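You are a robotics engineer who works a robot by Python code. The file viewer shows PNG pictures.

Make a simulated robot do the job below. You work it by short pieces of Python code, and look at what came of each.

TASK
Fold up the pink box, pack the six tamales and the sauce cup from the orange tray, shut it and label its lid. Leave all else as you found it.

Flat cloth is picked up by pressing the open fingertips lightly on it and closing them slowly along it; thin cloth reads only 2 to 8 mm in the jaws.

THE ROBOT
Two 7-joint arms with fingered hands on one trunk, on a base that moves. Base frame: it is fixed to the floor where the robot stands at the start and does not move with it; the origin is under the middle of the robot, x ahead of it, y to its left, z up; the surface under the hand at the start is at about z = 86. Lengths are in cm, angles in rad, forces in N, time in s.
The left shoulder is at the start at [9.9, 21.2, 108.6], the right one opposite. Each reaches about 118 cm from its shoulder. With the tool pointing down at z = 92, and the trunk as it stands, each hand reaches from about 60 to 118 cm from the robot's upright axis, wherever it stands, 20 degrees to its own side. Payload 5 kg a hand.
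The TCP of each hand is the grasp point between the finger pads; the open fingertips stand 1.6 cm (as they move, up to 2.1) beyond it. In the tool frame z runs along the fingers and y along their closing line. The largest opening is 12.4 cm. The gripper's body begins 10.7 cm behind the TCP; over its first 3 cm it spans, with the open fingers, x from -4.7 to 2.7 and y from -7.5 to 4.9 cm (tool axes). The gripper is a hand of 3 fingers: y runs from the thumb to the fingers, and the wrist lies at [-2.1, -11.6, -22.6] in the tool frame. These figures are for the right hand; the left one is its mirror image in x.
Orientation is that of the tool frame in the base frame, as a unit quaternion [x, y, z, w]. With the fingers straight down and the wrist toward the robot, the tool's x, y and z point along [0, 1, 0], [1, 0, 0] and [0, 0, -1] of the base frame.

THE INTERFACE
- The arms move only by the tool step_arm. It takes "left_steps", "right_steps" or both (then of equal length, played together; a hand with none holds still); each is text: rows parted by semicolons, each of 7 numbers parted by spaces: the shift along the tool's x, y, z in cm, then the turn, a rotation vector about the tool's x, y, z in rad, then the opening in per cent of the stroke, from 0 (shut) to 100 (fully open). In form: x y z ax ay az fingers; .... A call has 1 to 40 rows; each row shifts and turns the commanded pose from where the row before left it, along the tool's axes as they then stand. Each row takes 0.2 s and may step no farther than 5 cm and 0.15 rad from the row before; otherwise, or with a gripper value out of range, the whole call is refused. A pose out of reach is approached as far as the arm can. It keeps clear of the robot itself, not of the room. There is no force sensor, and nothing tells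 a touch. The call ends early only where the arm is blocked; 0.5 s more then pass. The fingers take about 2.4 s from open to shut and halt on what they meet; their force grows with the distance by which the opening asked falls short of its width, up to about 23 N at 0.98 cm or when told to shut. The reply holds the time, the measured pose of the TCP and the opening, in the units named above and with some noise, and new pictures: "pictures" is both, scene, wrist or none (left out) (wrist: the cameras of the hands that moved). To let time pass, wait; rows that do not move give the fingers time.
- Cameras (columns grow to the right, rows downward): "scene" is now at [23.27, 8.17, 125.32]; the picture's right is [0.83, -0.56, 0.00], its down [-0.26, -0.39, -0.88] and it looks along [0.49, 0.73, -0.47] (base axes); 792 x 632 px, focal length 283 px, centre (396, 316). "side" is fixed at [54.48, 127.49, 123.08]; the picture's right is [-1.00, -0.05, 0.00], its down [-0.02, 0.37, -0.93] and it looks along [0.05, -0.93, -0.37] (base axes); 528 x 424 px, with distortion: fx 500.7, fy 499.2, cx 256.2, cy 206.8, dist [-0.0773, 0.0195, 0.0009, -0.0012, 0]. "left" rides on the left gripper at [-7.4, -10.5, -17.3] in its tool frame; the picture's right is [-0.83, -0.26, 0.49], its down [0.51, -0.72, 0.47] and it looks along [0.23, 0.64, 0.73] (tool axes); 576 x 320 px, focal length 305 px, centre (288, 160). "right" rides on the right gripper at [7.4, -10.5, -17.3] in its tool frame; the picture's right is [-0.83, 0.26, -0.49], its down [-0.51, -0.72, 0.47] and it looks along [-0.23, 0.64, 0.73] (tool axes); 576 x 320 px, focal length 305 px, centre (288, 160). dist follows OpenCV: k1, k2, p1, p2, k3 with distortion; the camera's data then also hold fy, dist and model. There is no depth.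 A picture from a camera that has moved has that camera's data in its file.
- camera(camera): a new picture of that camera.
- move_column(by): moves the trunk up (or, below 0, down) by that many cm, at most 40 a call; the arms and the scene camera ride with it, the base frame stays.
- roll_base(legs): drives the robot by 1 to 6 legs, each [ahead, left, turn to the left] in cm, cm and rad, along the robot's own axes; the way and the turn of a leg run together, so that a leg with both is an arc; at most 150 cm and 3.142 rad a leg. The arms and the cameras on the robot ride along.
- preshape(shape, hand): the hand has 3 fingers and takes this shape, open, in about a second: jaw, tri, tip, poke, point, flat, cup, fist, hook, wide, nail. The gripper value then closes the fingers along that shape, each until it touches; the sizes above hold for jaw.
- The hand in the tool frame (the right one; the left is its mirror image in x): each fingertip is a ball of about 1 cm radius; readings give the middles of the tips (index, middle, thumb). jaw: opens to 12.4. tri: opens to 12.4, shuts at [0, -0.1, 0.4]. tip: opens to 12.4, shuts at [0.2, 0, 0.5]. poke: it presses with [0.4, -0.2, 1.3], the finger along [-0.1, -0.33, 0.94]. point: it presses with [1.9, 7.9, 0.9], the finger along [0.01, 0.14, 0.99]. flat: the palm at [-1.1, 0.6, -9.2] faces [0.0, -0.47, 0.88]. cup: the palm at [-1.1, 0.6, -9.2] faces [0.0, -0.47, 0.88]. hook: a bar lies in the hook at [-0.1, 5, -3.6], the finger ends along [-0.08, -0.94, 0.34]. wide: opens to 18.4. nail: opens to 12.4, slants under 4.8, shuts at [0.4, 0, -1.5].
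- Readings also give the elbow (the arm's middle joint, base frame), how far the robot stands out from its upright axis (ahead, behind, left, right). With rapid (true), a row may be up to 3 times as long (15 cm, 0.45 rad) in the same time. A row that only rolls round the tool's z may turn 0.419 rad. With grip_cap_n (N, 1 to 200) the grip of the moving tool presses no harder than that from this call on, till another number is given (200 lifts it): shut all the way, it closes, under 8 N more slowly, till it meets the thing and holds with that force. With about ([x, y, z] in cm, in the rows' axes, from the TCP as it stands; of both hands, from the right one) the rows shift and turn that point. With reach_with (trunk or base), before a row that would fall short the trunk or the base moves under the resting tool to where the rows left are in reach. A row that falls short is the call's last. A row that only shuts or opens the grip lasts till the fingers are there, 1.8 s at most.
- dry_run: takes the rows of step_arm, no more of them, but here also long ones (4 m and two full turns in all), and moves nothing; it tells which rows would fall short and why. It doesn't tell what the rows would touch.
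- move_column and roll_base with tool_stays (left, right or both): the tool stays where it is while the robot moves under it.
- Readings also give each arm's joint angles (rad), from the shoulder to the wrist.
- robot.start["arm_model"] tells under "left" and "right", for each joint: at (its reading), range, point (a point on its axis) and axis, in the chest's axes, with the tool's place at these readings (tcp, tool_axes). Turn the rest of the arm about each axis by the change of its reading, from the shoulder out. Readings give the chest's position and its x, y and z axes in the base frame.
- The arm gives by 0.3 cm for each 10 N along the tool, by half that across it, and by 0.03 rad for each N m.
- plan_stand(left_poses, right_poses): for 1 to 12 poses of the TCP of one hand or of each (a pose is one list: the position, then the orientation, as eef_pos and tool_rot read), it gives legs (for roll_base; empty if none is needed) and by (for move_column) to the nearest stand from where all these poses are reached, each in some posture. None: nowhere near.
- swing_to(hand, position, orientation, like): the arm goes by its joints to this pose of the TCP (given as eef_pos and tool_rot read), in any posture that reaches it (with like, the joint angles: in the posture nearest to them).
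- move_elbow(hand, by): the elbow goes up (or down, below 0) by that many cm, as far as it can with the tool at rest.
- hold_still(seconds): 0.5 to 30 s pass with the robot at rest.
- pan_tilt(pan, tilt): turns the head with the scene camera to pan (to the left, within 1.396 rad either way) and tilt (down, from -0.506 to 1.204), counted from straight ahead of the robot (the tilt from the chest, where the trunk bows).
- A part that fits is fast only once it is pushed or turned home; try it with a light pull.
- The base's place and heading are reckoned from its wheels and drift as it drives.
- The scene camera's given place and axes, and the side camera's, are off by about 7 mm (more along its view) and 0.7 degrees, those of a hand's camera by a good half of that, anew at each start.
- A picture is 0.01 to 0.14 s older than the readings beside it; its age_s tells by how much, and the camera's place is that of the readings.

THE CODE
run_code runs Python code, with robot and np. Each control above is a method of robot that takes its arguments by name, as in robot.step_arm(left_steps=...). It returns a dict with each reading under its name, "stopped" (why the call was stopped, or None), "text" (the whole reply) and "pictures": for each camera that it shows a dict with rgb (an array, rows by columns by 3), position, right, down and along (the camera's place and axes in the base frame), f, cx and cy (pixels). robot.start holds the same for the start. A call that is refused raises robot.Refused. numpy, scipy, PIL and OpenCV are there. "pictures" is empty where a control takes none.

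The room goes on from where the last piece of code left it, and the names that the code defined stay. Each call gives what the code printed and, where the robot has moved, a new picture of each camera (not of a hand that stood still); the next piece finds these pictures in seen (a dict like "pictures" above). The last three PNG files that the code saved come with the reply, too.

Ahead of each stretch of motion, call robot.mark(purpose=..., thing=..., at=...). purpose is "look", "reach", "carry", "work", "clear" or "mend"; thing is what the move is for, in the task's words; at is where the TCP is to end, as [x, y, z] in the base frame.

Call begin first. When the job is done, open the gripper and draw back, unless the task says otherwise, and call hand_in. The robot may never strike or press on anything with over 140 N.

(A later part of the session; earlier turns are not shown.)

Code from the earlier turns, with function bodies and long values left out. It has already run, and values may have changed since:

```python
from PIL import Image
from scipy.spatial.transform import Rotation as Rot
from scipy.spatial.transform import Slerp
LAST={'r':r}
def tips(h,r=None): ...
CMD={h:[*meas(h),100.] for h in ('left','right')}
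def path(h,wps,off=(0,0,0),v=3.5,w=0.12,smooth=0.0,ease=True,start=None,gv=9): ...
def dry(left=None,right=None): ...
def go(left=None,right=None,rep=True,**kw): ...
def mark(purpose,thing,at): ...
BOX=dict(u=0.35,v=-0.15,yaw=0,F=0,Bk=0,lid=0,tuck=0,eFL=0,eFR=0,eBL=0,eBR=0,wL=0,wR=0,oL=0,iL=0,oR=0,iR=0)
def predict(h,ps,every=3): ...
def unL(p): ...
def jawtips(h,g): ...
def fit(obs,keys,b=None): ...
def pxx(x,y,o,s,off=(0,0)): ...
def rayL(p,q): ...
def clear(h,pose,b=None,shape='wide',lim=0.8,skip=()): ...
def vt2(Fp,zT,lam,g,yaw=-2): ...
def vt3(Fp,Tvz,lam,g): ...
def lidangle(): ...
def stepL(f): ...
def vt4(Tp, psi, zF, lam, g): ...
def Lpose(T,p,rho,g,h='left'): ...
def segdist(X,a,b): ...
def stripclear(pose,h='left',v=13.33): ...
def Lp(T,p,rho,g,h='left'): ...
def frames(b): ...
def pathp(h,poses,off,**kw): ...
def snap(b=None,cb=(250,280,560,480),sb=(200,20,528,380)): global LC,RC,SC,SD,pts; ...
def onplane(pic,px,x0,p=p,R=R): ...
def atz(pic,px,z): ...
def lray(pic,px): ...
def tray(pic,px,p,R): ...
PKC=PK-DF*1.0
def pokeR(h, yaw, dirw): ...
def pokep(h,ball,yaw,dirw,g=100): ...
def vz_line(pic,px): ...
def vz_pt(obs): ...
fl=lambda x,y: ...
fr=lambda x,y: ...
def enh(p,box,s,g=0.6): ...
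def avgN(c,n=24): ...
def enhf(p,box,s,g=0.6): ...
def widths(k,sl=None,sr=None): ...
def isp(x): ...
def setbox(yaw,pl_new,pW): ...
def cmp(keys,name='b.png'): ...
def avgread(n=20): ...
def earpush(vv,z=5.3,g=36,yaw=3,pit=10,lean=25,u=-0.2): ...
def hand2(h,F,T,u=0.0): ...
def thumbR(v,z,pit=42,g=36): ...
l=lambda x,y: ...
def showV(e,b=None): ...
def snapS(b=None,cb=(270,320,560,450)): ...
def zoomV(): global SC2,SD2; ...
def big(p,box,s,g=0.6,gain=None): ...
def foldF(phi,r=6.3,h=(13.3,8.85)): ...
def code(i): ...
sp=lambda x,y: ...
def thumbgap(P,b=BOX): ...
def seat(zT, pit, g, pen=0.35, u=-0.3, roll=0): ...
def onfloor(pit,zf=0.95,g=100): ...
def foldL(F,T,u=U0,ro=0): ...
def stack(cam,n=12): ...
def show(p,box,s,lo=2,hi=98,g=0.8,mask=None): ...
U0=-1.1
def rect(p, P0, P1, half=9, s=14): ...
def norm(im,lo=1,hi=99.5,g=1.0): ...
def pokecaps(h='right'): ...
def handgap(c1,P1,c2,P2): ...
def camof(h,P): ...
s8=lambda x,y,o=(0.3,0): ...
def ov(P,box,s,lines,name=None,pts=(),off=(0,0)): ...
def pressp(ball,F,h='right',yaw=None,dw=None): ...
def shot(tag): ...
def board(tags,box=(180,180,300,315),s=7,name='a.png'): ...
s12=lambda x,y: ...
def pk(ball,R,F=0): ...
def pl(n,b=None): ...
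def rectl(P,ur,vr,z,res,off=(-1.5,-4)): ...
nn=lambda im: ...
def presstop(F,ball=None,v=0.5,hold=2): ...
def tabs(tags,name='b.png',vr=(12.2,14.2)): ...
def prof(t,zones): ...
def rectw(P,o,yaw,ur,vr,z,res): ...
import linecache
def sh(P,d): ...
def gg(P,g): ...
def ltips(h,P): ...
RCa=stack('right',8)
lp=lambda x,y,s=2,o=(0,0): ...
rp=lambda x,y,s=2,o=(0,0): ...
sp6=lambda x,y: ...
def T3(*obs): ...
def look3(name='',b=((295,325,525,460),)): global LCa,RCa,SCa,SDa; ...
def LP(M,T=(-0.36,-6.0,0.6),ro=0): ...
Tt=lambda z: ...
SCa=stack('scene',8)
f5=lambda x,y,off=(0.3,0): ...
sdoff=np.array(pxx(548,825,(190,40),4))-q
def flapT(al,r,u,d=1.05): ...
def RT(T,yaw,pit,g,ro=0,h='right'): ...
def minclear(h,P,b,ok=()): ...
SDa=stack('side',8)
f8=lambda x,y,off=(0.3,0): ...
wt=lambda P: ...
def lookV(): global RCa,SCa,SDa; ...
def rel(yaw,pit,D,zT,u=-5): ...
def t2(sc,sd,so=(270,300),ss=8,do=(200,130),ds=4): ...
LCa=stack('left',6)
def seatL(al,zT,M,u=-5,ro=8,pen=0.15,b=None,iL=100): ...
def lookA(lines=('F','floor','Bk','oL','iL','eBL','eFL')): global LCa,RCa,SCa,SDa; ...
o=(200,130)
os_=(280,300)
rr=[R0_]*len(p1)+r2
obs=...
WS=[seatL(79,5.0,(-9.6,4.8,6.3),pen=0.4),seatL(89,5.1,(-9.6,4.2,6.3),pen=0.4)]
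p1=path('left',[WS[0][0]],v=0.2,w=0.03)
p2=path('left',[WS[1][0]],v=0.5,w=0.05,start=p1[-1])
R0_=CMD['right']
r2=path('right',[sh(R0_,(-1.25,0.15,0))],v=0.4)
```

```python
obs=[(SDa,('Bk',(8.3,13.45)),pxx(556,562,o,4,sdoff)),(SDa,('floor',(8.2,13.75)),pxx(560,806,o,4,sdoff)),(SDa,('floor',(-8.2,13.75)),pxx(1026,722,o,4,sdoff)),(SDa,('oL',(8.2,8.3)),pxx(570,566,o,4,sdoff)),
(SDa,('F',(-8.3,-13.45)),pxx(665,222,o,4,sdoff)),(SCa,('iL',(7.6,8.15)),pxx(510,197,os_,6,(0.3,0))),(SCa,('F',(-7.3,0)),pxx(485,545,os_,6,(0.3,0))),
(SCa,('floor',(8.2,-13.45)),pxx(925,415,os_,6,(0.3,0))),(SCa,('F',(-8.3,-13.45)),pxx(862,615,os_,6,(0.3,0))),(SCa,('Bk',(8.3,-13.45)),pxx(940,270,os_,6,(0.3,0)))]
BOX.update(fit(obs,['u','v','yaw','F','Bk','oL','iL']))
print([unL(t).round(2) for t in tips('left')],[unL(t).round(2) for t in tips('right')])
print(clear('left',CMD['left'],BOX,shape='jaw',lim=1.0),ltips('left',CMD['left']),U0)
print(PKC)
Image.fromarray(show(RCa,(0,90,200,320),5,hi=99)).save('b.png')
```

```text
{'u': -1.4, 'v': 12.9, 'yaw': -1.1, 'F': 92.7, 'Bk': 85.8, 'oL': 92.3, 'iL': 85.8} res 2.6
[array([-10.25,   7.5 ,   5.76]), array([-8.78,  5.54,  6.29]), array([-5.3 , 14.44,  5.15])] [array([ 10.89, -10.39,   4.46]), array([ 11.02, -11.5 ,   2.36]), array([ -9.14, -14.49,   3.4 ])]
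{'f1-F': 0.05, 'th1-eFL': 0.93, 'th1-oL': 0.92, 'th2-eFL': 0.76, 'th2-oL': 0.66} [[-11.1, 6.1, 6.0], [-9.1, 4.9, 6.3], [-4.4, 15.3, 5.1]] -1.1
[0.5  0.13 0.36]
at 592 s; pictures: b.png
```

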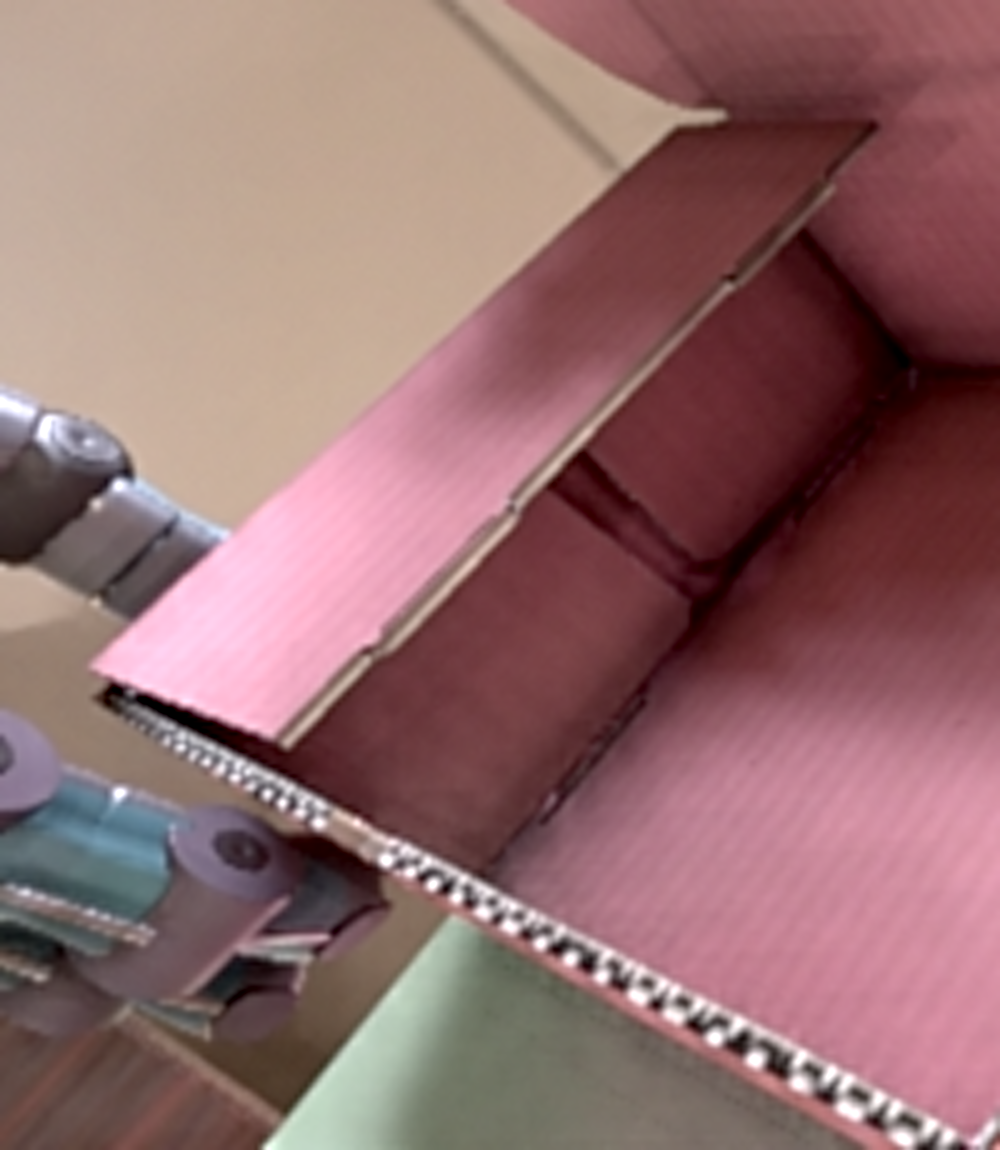

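```python
print(LAST['r']['left_fingertips'],CMD['left'][2],jawtips('left',CMD['left'][2]))
ks=sorted(int(k[4:]) for k in linecache.cache if k.startswith('code') and k[4:].isdigit())
idx=[i for i in ks if 'foldL(' in code(i)];print(idx)
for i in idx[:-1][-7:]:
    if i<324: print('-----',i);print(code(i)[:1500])
```

```text
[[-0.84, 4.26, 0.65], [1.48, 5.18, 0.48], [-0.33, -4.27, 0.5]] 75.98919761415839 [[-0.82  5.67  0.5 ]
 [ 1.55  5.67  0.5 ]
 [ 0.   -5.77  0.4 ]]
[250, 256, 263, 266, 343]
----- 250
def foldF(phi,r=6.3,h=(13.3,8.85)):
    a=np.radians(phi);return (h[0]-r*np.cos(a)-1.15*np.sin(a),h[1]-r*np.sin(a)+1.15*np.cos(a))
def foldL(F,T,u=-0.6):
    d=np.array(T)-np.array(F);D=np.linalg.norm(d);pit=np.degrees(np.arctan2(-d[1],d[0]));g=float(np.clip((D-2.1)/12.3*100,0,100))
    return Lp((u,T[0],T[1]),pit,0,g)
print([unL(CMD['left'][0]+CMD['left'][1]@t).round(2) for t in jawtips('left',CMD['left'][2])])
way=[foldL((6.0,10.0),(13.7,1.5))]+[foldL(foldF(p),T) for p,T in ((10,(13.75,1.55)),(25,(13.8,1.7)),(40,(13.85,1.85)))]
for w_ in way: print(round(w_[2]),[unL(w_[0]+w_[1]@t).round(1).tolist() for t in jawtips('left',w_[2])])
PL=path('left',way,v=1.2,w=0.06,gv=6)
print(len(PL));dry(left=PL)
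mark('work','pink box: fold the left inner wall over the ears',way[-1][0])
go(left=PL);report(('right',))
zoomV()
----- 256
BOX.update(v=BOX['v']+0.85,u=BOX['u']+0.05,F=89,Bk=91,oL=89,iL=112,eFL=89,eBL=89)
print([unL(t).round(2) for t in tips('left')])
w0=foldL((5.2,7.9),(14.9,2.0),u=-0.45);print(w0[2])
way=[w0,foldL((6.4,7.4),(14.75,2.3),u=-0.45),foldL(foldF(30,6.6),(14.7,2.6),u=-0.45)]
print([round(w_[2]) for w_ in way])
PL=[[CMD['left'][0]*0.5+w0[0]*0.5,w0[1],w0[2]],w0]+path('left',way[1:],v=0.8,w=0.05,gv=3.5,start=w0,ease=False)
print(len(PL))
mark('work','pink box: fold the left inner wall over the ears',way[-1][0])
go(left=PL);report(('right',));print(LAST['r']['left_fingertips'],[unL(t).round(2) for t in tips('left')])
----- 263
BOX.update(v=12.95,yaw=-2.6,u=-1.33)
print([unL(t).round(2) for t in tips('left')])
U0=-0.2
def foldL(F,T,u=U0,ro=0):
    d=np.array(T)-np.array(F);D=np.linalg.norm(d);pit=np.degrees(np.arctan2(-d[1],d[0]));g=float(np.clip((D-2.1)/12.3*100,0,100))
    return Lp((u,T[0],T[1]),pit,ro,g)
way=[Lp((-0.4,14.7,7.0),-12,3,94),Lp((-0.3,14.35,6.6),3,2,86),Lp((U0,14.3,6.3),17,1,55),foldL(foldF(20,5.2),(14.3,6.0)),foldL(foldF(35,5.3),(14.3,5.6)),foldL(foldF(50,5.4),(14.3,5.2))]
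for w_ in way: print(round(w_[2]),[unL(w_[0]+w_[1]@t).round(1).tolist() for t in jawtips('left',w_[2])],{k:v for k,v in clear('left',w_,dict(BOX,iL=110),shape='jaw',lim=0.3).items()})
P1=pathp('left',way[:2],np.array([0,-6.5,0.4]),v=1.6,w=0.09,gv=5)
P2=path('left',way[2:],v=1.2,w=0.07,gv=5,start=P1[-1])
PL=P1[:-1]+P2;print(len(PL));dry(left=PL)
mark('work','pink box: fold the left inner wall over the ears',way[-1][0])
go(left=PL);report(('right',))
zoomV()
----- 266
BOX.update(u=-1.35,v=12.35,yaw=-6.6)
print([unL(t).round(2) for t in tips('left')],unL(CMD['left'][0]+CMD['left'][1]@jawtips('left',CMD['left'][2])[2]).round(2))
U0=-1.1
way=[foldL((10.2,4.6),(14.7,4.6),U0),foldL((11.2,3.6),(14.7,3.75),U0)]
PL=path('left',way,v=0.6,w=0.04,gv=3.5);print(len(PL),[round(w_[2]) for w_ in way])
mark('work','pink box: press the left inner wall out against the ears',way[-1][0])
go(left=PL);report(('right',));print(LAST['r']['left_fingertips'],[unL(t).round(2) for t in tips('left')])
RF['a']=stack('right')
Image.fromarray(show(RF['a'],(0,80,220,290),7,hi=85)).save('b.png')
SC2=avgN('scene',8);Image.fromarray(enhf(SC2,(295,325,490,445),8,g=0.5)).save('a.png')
at 592 s; pictures: none, as the robot has not moved
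```

```python
K1=LP((-9.3,2.7,6.4),(-5.1,14.3,5.15),8);print(K1[2],ltips('left',K1))
p0,R0,g0=CMD['left'];sl=Slerp([0,1],Rot.from_matrix([R0,K1[1]]))
ps=[[p0+(K1[0]-p0)*t,sl(t).as_matrix(),K1[2] if t>0.3 else g0+4] for t in (0.2,0.45,0.7,0.9,1.0)]
mark('work','pink box left inner wall',K1[0])
go(left=ps);print(LAST['r']['left_fingertips'],jawtips('left',K1[2]))
lookA()
```

```text
82.94665676923107 [[-11.4, 3.7, 6.1], [-9.3, 2.7, 6.4], [-5.1, 14.3, 5.2]]
left tcp [-8.91 21.91  6.07] err [ 0.29  0.01 -0.06] rot err [ 0.17  0.14 -0.02] w 10.99 elbow [-41.  58.  26.] q [ 1.04  1.12 -0.75  1.92  1.94 -1.43 -1.49]
   tips [[-12.44, 16.84, 5.81], [-10.35, 15.61, 6.41], [-5.43, 27.82, 5.28]]
[[-0.81, 6.08, 0.73], [1.67, 6.23, 0.44], [0.26, -6.9, 0.19]] [[-0.82  6.1   0.5 ]
 [ 1.55  6.1   0.5 ]
 [ 0.   -6.2   0.4 ]]
L [[-11.09, 3.75, 5.81], [-8.97, 2.56, 6.41], [-4.28, 14.85, 5.28]] R [[10.66, -10.37, 4.36], [10.9, -11.57, 2.31], [-9.37, -14.47, 3.38]] 10.99 18.36
at 594 s; pictures: scene, left, side, a.png, c.png, b.png
```

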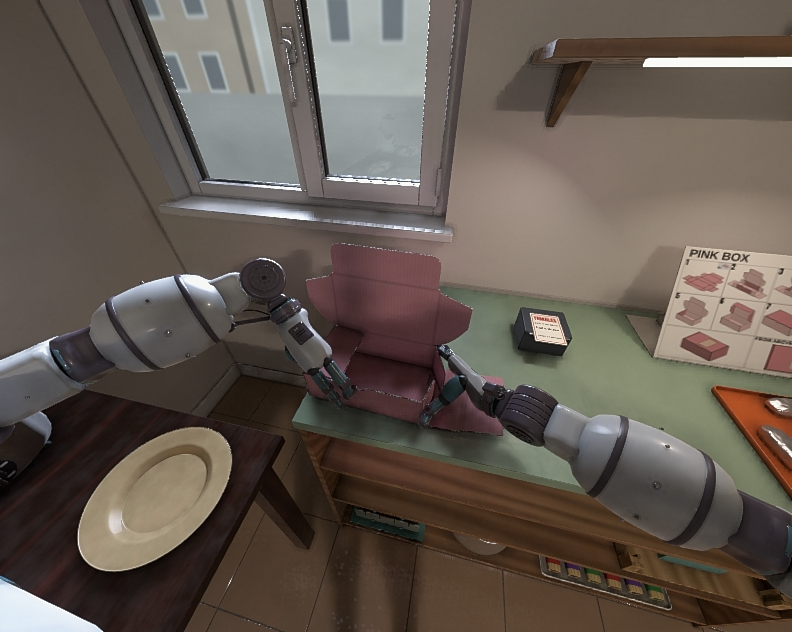

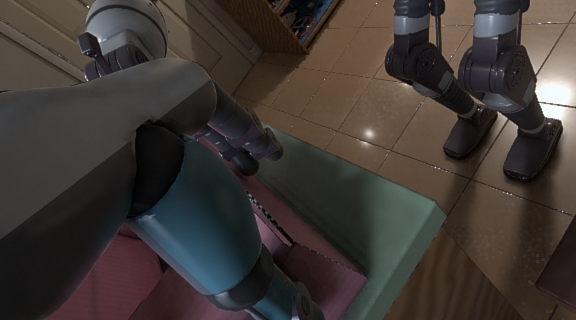

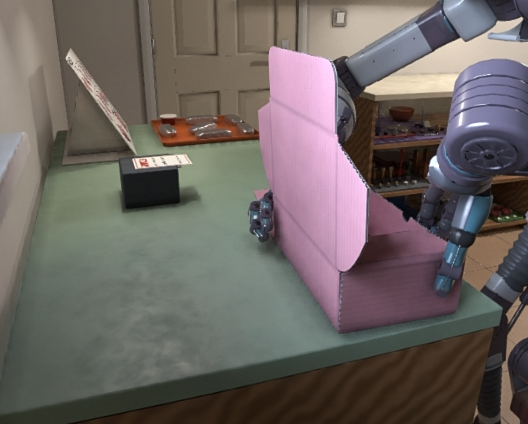

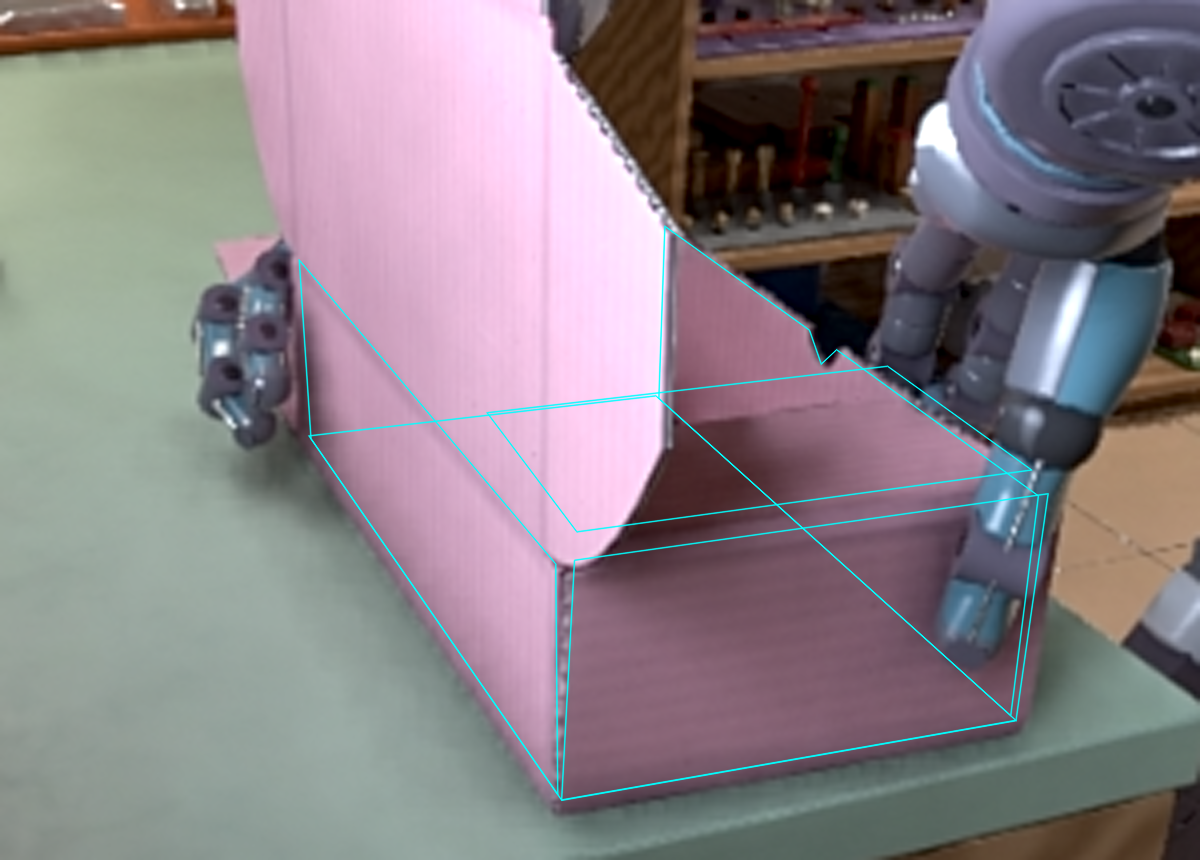

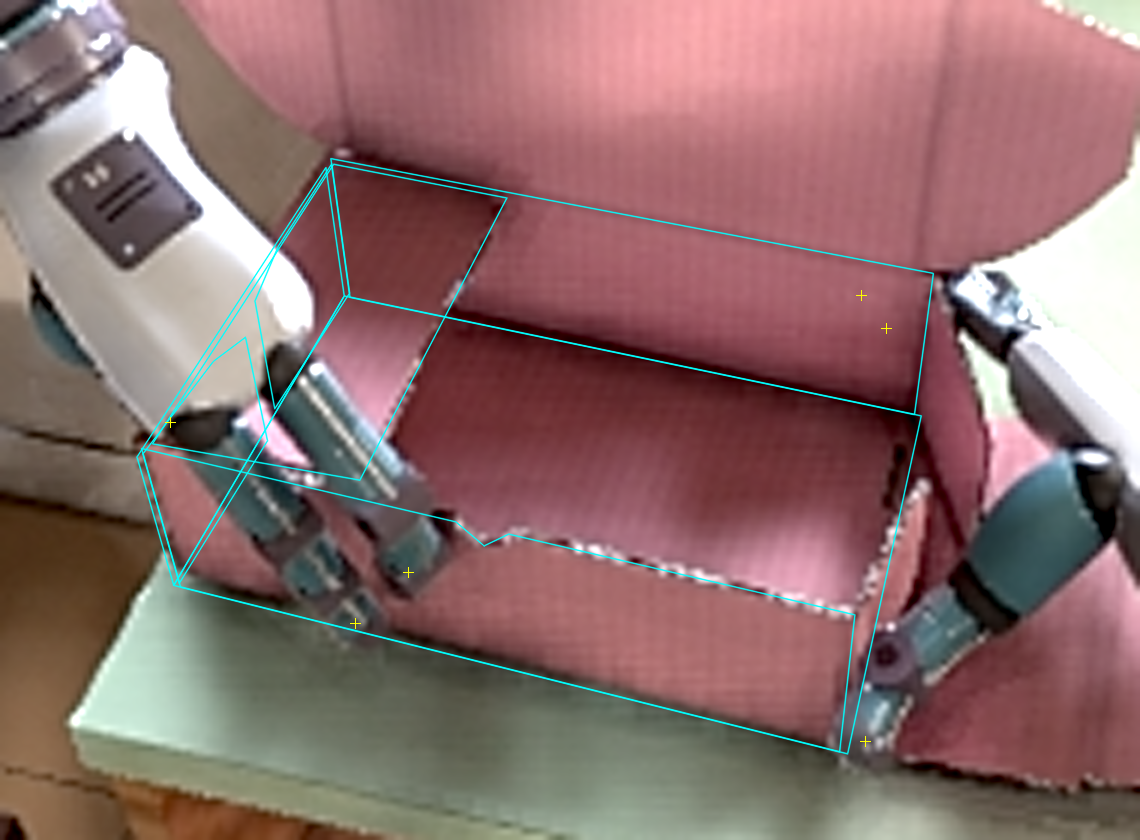

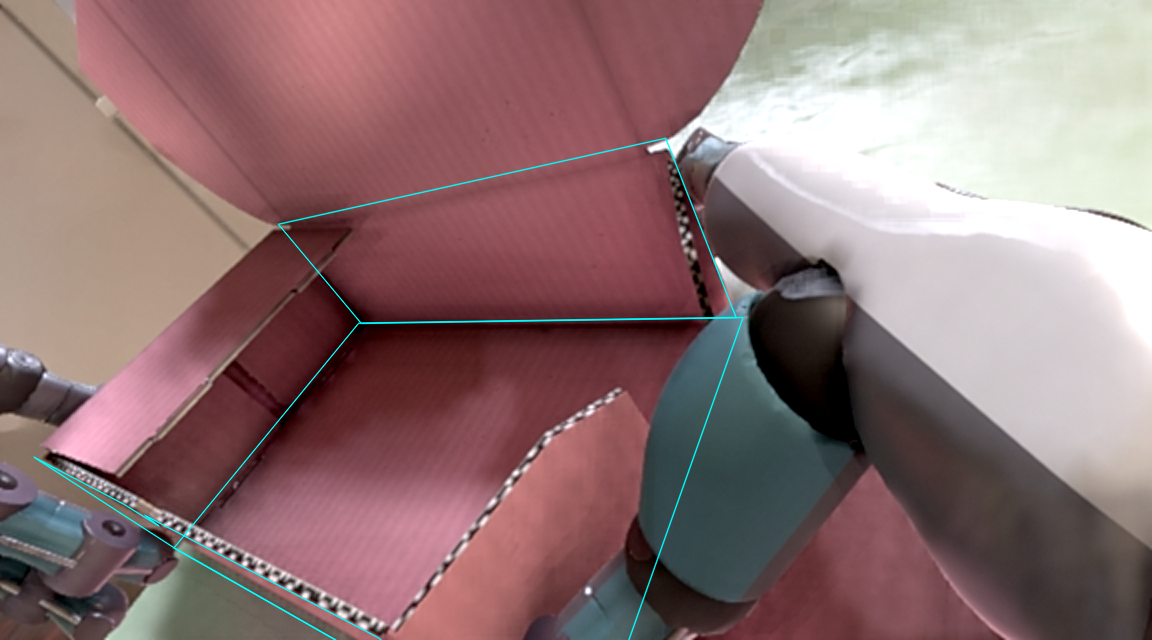

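```python
T=(-4.7,14.0,5.2)
Q1=LP((-10.6,3.1,7.2),T,8);Q2=LP((-9.9,4.5,11.3),T,7);Q3=LP((-4.6,4.4,12.3),T,3)
for q in (Q1,Q2,Q3): print(round(q[2],1),end=' ')
Q1,Q2,Q3=[LP(np.array(T)+(np.array(m)-T)/np.linalg.norm(np.array(m)-T)*np.linalg.norm(jawtips('left',K1[2])[1]-jawtips('left',K1[2])[2]),T,ro) for m,ro in (((-10.6,3.1,7.2),8),((-9.9,4.5,11.3),7),((-4.6,4.4,12.3),3))]
U0=-4.6
way=[foldL((6.9,11.0),(14.0,5.2),U0),foldL(foldF(20,5.4),(14.1,5.2),U0),foldL(foldF(35,5.4),(14.2,5.1),U0)]
bb=dict(BOX,F=83,Bk=86,oL=90,iL=90)
for w_ in [Q1,Q2,Q3]+way: print(round(w_[2]),ltips('left',w_),{k:v for k,v in clear('left',w_,bb,shape='jaw',lim=0.6).items()})
P1=pathp('left',[Q1,Q2,Q3],jawtips('left',K1[2])[2],v=1.3,w=0.1)
for q in P1: q[2]=K1[2]
P2=path('left',way,v=1.0,w=0.07,gv=5,start=P1[-1])
PL=P1[:-1]+P2;print(len(PL));dry(left=PL);predict('left',PL,4)
```

```text
84.2 83.2 79.2 83 [[-12.5, 4.6, 6.9], [-10.5, 3.2, 7.2], [-4.7, 14.0, 5.2]] {'f1-F': 0.31, 'th0-sL': 0.46, 'th0-iL': 0.5, 'th1-eFL': -0.43, 'th1-oL': -0.73, 'th1-sL': -0.56, 'th1-iL': 0.17, 'th2-eFL': -0.59, 'th2-oL': -0.89, 'th2-sL': 0.21}
83 [[-11.8, 5.8, 11.0], [-9.9, 4.5, 11.3], [-4.7, 14.0, 5.2]] {'th1-eFL': 0.17, 'th1-oL': -0.13, 'th1-sL': 0.36, 'th2-eFL': -0.59, 'th2-oL': -0.89}
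83 [[-6.9, 4.3, 12.4], [-4.6, 4.0, 12.6], [-4.7, 14.0, 5.2]] {'th1-eFL': 0.47, 'th1-oL': 0.17, 'th2-eFL': -0.59, 'th2-oL': -0.89}
57 [[-5.4, 6.8, 10.9], [-3.1, 6.8, 10.9], [-4.6, 14.0, 5.2]] {'th1-oL': 0.59, 'th2-eFL': -0.59, 'th2-oL': -0.89}
39 [[-5.4, 7.8, 8.0], [-3.1, 7.8, 8.0], [-4.6, 14.1, 5.2]] {'f0-iL': -1.0, 'f1-iL': -1.0, 'th1-oL': 0.55, 'th2-eFL': -0.49, 'th2-oL': -0.79}
33 [[-5.4, 8.2, 6.6], [-3.0, 8.2, 6.6], [-4.6, 14.2, 5.1]] {'f0-iL': -1.1, 'f1-iL': -1.1, 'th1-oL': 0.45, 'th2-eFL': -0.39, 'th2-oL': -0.69}
26
left 26 every row is in reach
left fingertips at the last pose, as now bent (base frame): [[37.0, 63.0, 93.2], [39.4, 63.8, 93.4], [34.3, 75.2, 90.4]]
0 [-9.3 21.9  6.2] [ 1.05  1.11 -0.75  1.91  1.95 -1.45 -1.52] e 0.00 m 0.55 bulb,elb,wr [-14.  42.  26.] [-41.  57.  26.] [-3. 34. 28.]
4 [-9.3 22.5  7.8] [ 1.06  1.04 -0.73  1.73  2.18 -1.65 -1.67] e 0.00 m 0.36 bulb,elb,wr [-11.  44.  24.] [-39.  56.  24.] [ 2. 38. 25.]
8 [-8.1 22.5  8.9] [ 0.97  1.06 -0.67  1.66  2.37 -1.54 -1.65] e 0.00 m 0.46 bulb,elb,wr [-12.  48.  22.] [-41.  56.  23.] [ 1. 42. 22.]
12 [-6.6 22.4  9.2] [ 0.85  1.13 -0.61  1.71  2.47 -1.29 -1.6 ] e 0.00 m 0.40 bulb,elb,wr [-15.  50.  21.] [-44.  58.  24.] [-2. 45. 20.]
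16 [-6.  23.3  8.7] [ 0.82  1.15 -0.6   1.69  2.5  -1.25 -1.59] e 0.00 m 0.36 bulb,elb,wr [-16.  51.  20.] [-45.  58.  24.] [-3. 46. 19.]
20 [-5.8 23.9  7.5] [ 0.87  1.18 -0.64  1.74  2.37 -1.19 -1.49] e 0.00 m 0.49 bulb,elb,wr [-16.  51.  22.] [-45.  59.  26.] [-3. 45. 21.]
24 [-5.8 24.2  6.4] [ 0.97  1.2  -0.72  1.82  2.12 -1.18 -1.3 ] e 0.00 m 0.69 bulb,elb,wr [-16.  48.  25.] [-44.  59.  27.] [-3. 42. 25.]
25 [-5.8 24.2  6.3] [ 0.98  1.2  -0.73  1.83  2.1  -1.18 -1.28] e 0.00 m 0.68 bulb,elb,wr [-16.  48.  25.] [-44.  59.  27.] [-3. 41. 25.]
at 594 s; pictures: scene, side
```

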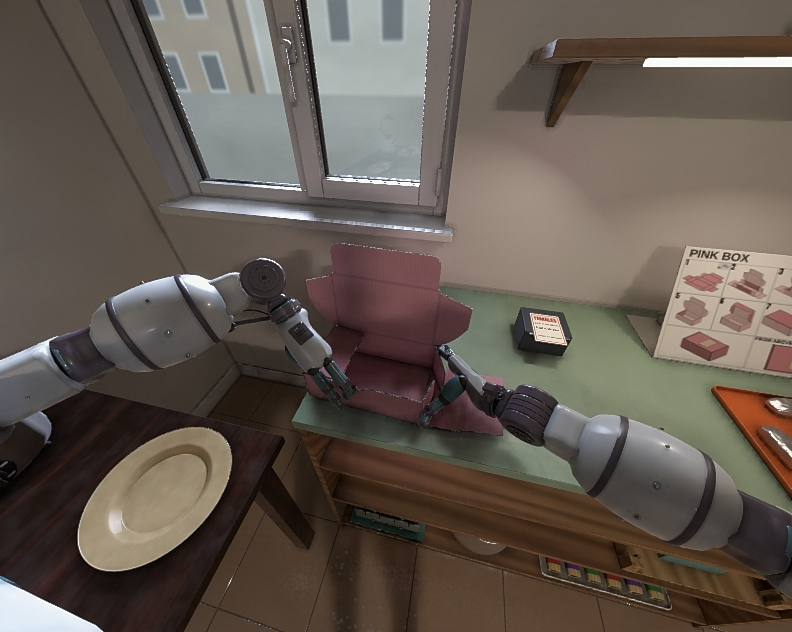

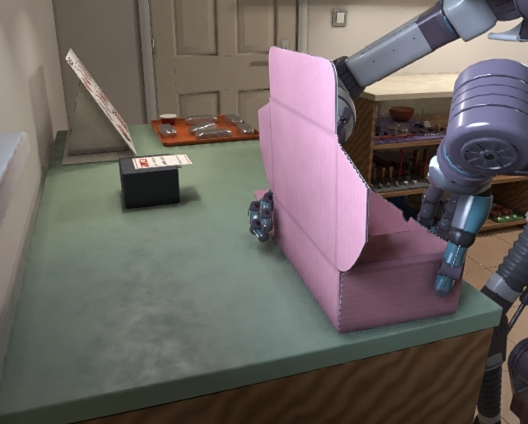

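```python
Q2=sh(Q2,(0,0,-0.3));Q3=sh(Q3,(0,0,-0.4))
P1=pathp('left',[Q1,Q2,Q3],jawtips('left',K1[2])[2],v=1.3,w=0.1)
for q in P1: q[2]=K1[2]
mark('work','pink box left inner wall',P1[-1][0])
go(left=P1);print(LAST['r']['left_fingertips'])
lookA()
```

```text
left tcp [-6.56 22.78  8.84] err [0.1  0.47 0.  ] rot err [0.65 0.11 0.12] w 10.25 elbow [-45.  58.  24.] q [ 0.86  1.14 -0.62  1.71  2.46 -1.29 -1.6 ]
   tips [[-8.26, 17.74, 11.97], [-5.77, 17.42, 12.12], [-5.54, 27.59, 4.89]]
[[-0.9, 6.09, 0.52], [1.61, 6.11, 0.51], [0.23, -6.29, 0.3]]
L [[-6.92, 4.72, 11.97], [-4.43, 4.45, 12.12], [-4.39, 14.62, 4.89]] R [[10.72, -10.6, 4.51], [10.85, -11.75, 2.37], [-9.36, -14.53, 3.47]] 10.25 18.36
at 597 s; pictures: scene, left, side, a.png, c.png, b.png
```

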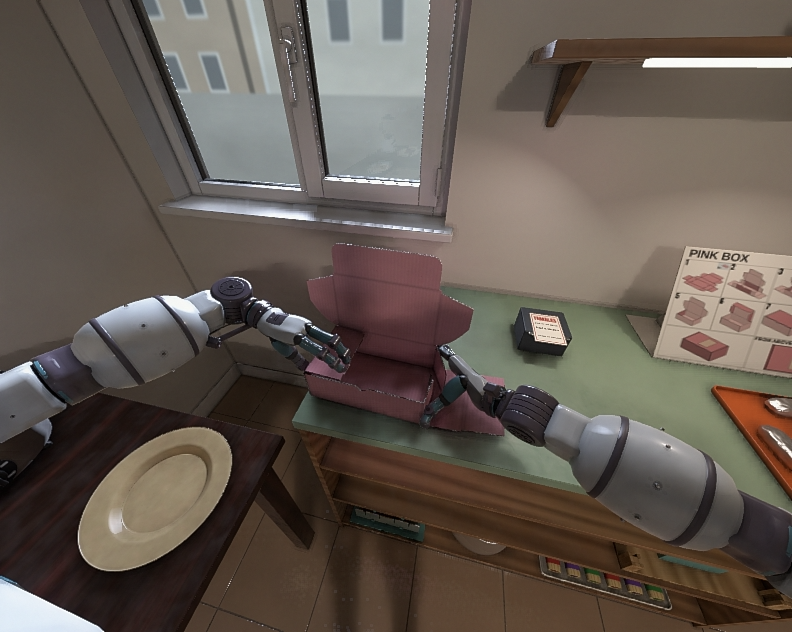

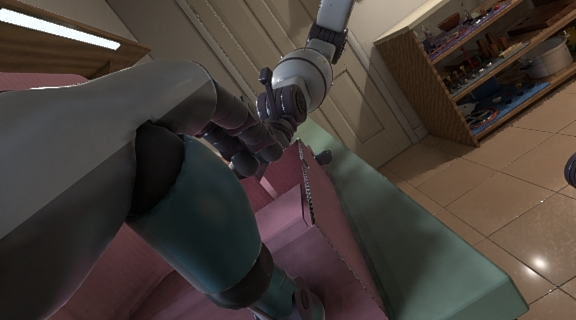

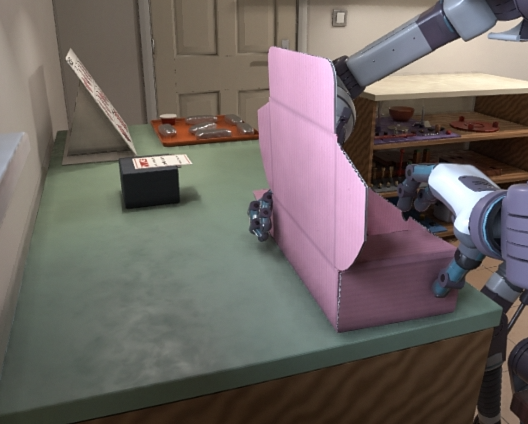

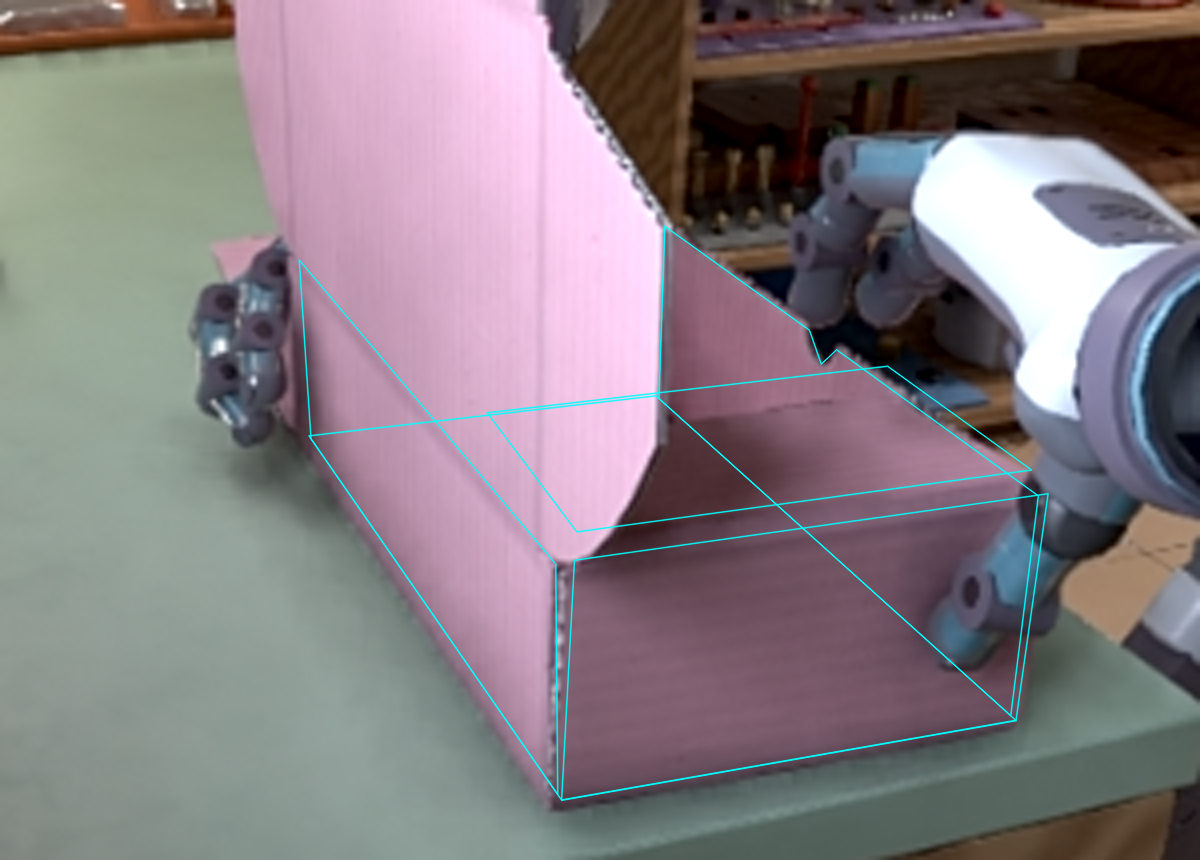

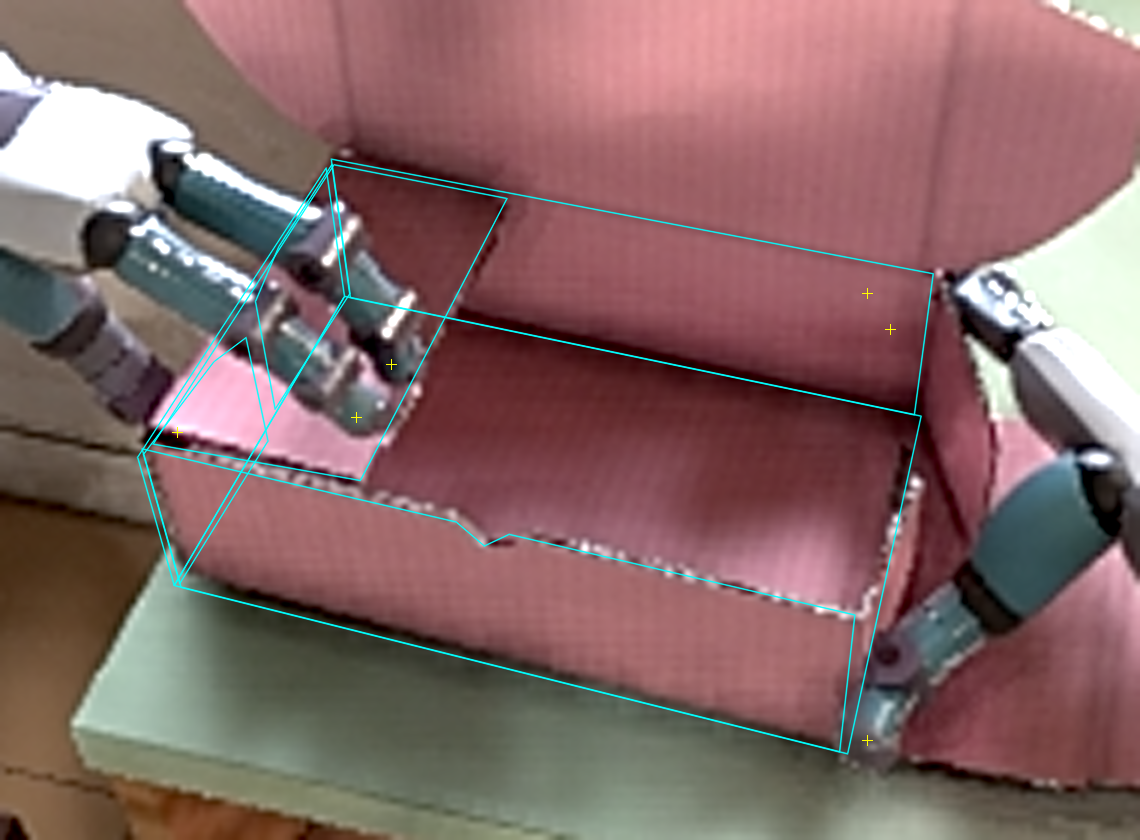

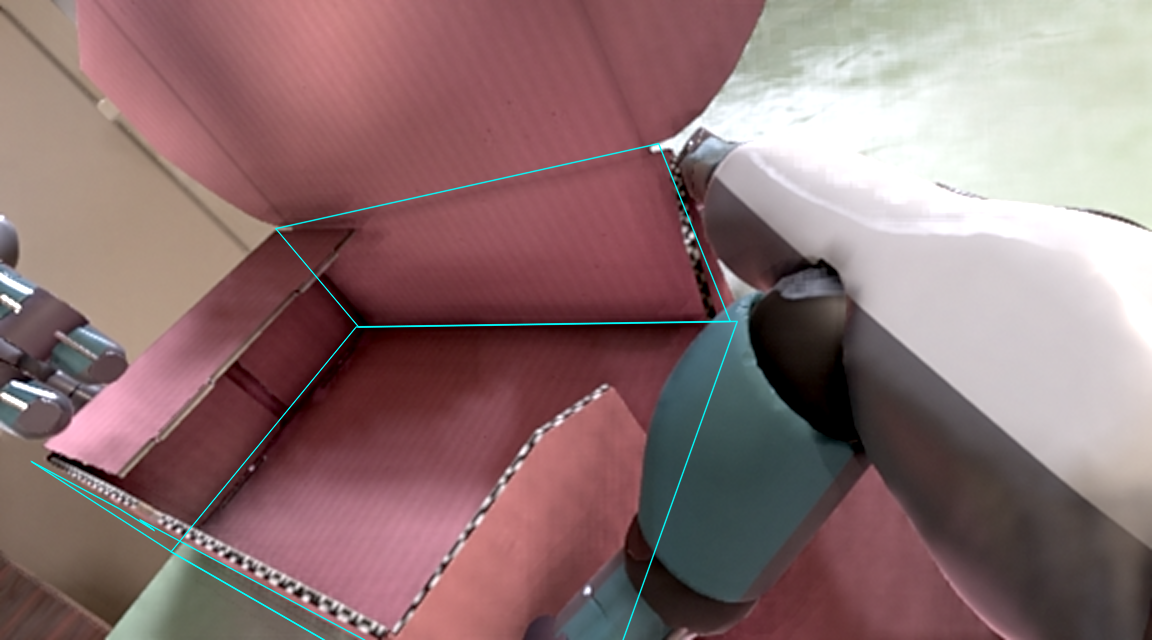

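```python
Image.fromarray(show(LCa,(220,120,420,320),6,hi=99)).save('a.png')
Image.fromarray(show(RCa,(0,190,120,290),10,hi=99)).save('b.png')
Image.fromarray(show(RCa,(110,90,200,170),12,hi=99)).save('c.png')
```

```text
at 597 s; pictures: a.png, b.png, c.png
```

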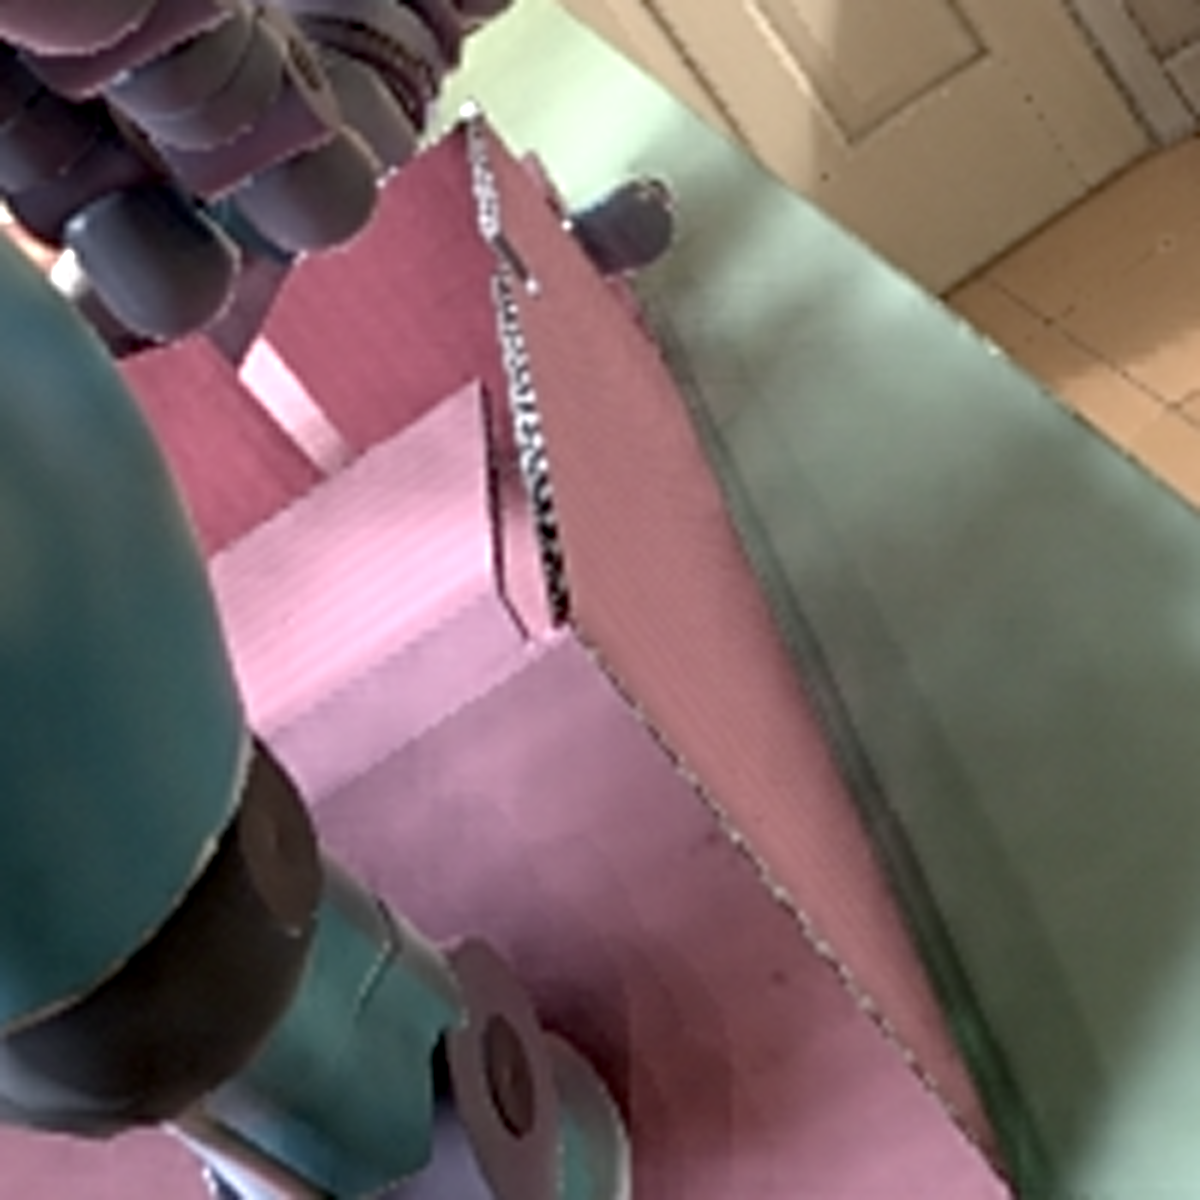

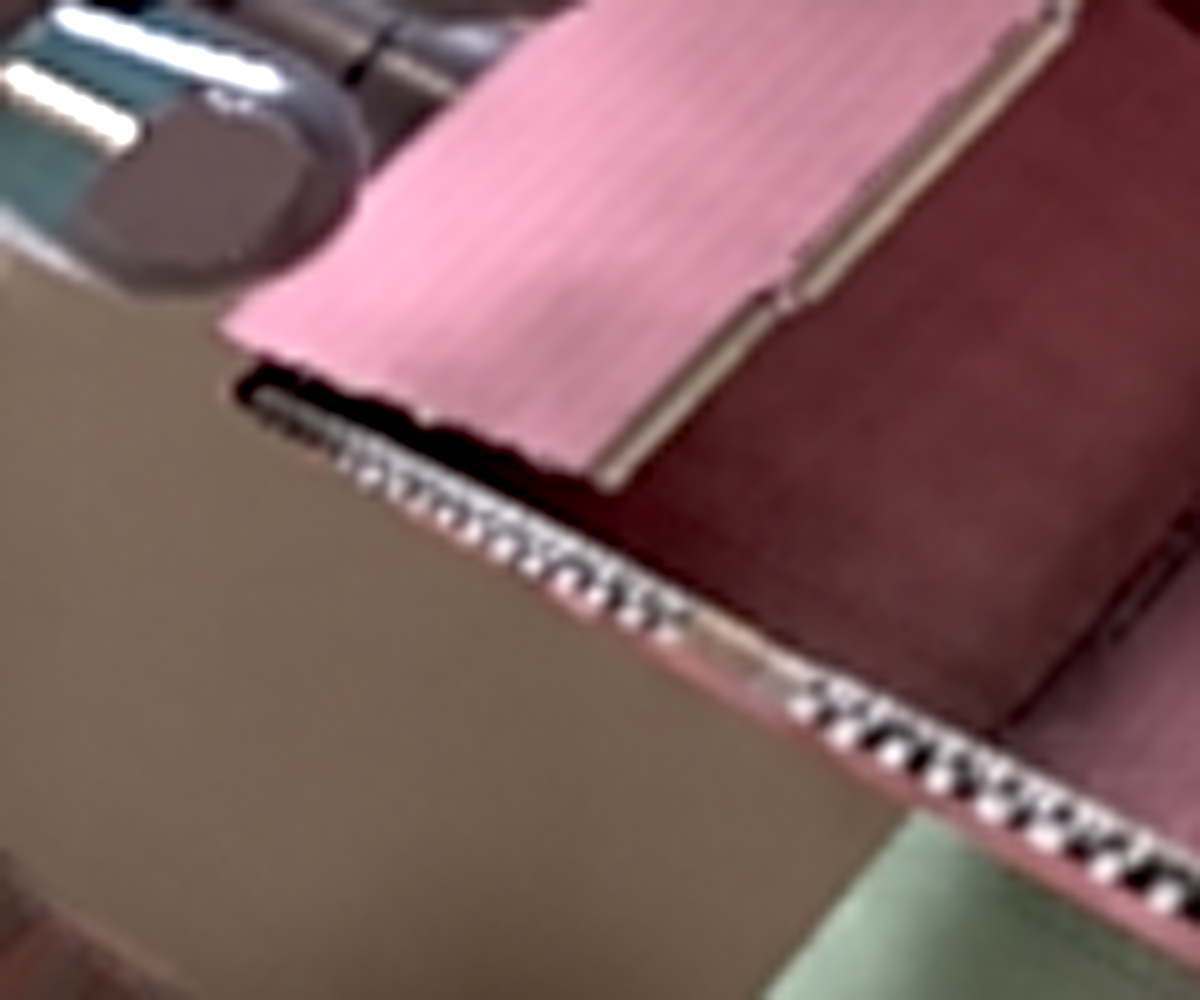

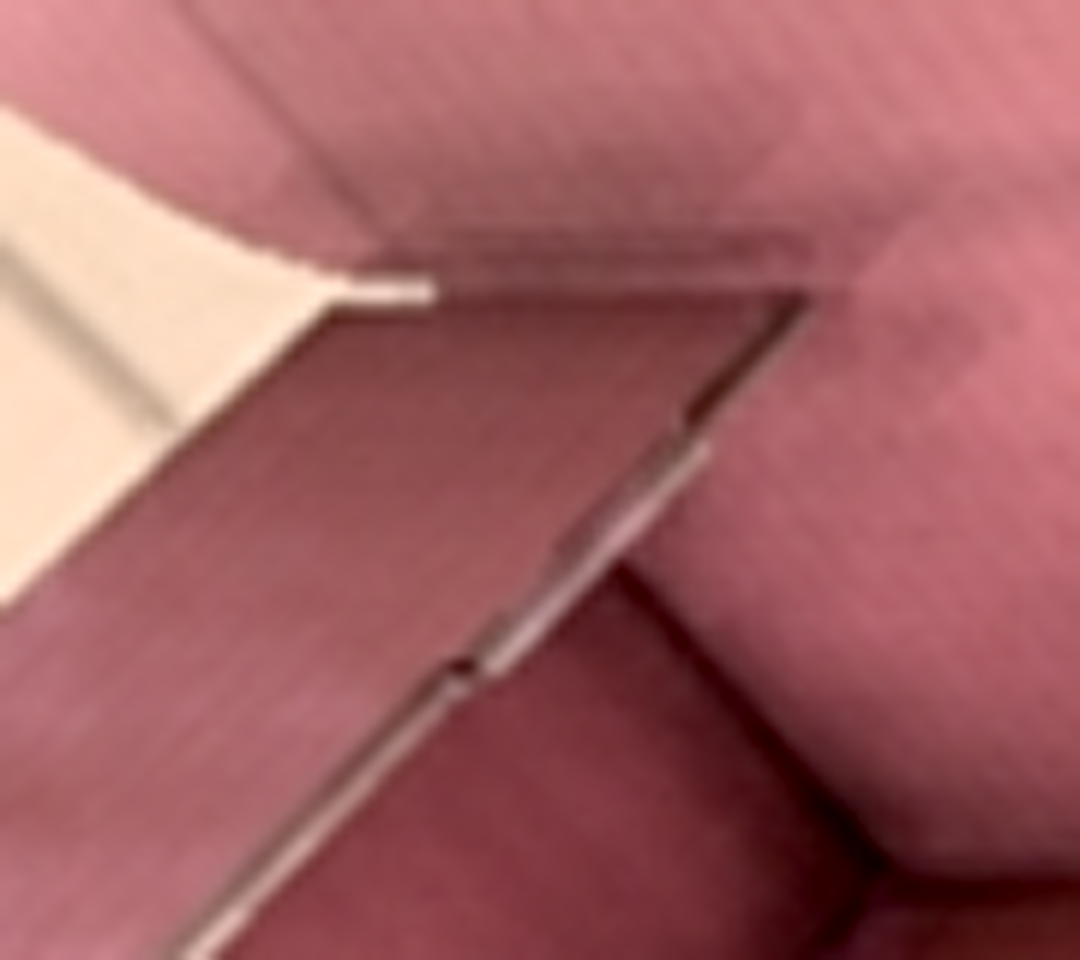

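```python
U0=-4.5
way=[foldL((6.9,10.9),(14.0,4.8),U0),foldL(foldF(20,5.4),(14.1,4.8),U0),foldL(foldF(35,5.4),(14.2,4.8),U0),foldL(foldF(50,5.4),(14.3,4.7),U0)]
PL=path('left',way,v=1.0,w=0.07,gv=5);print(len(PL),[round(w_[2]) for w_ in way])
mark('work','pink box left inner wall',PL[-1][0])
go(left=PL);print(LAST['r']['left_fingertips'])
BOX.update(iL=140,oL=90)
lookA()
```

```text
16 [59, 40, 34, 27]
left tcp [-5.52 24.56  5.44] err [ 0.18 -0.04 -0.04] rot err [ 0.13  0.07 -0.08] w 6.8 elbow [-43.  59.  28.] q [ 1.04  1.19 -0.8   1.85  1.97 -1.2  -1.19]
   tips [[-6.36, 20.19, 5.59], [-3.95, 20.19, 5.65], [-5.49, 28.85, 4.43]]
[[-0.75, 4.37, 0.45], [1.66, 4.33, 0.39], [-0.05, -4.38, 0.41]]
L [[-5.07, 7.21, 5.59], [-2.66, 7.25, 5.65], [-4.36, 15.88, 4.43]] R [[10.8, -10.36, 4.46], [10.91, -11.42, 2.38], [-9.28, -14.33, 3.45]] 6.8 18.41
at 600 s; pictures: scene, left, side, a.png, c.png, b.png
```

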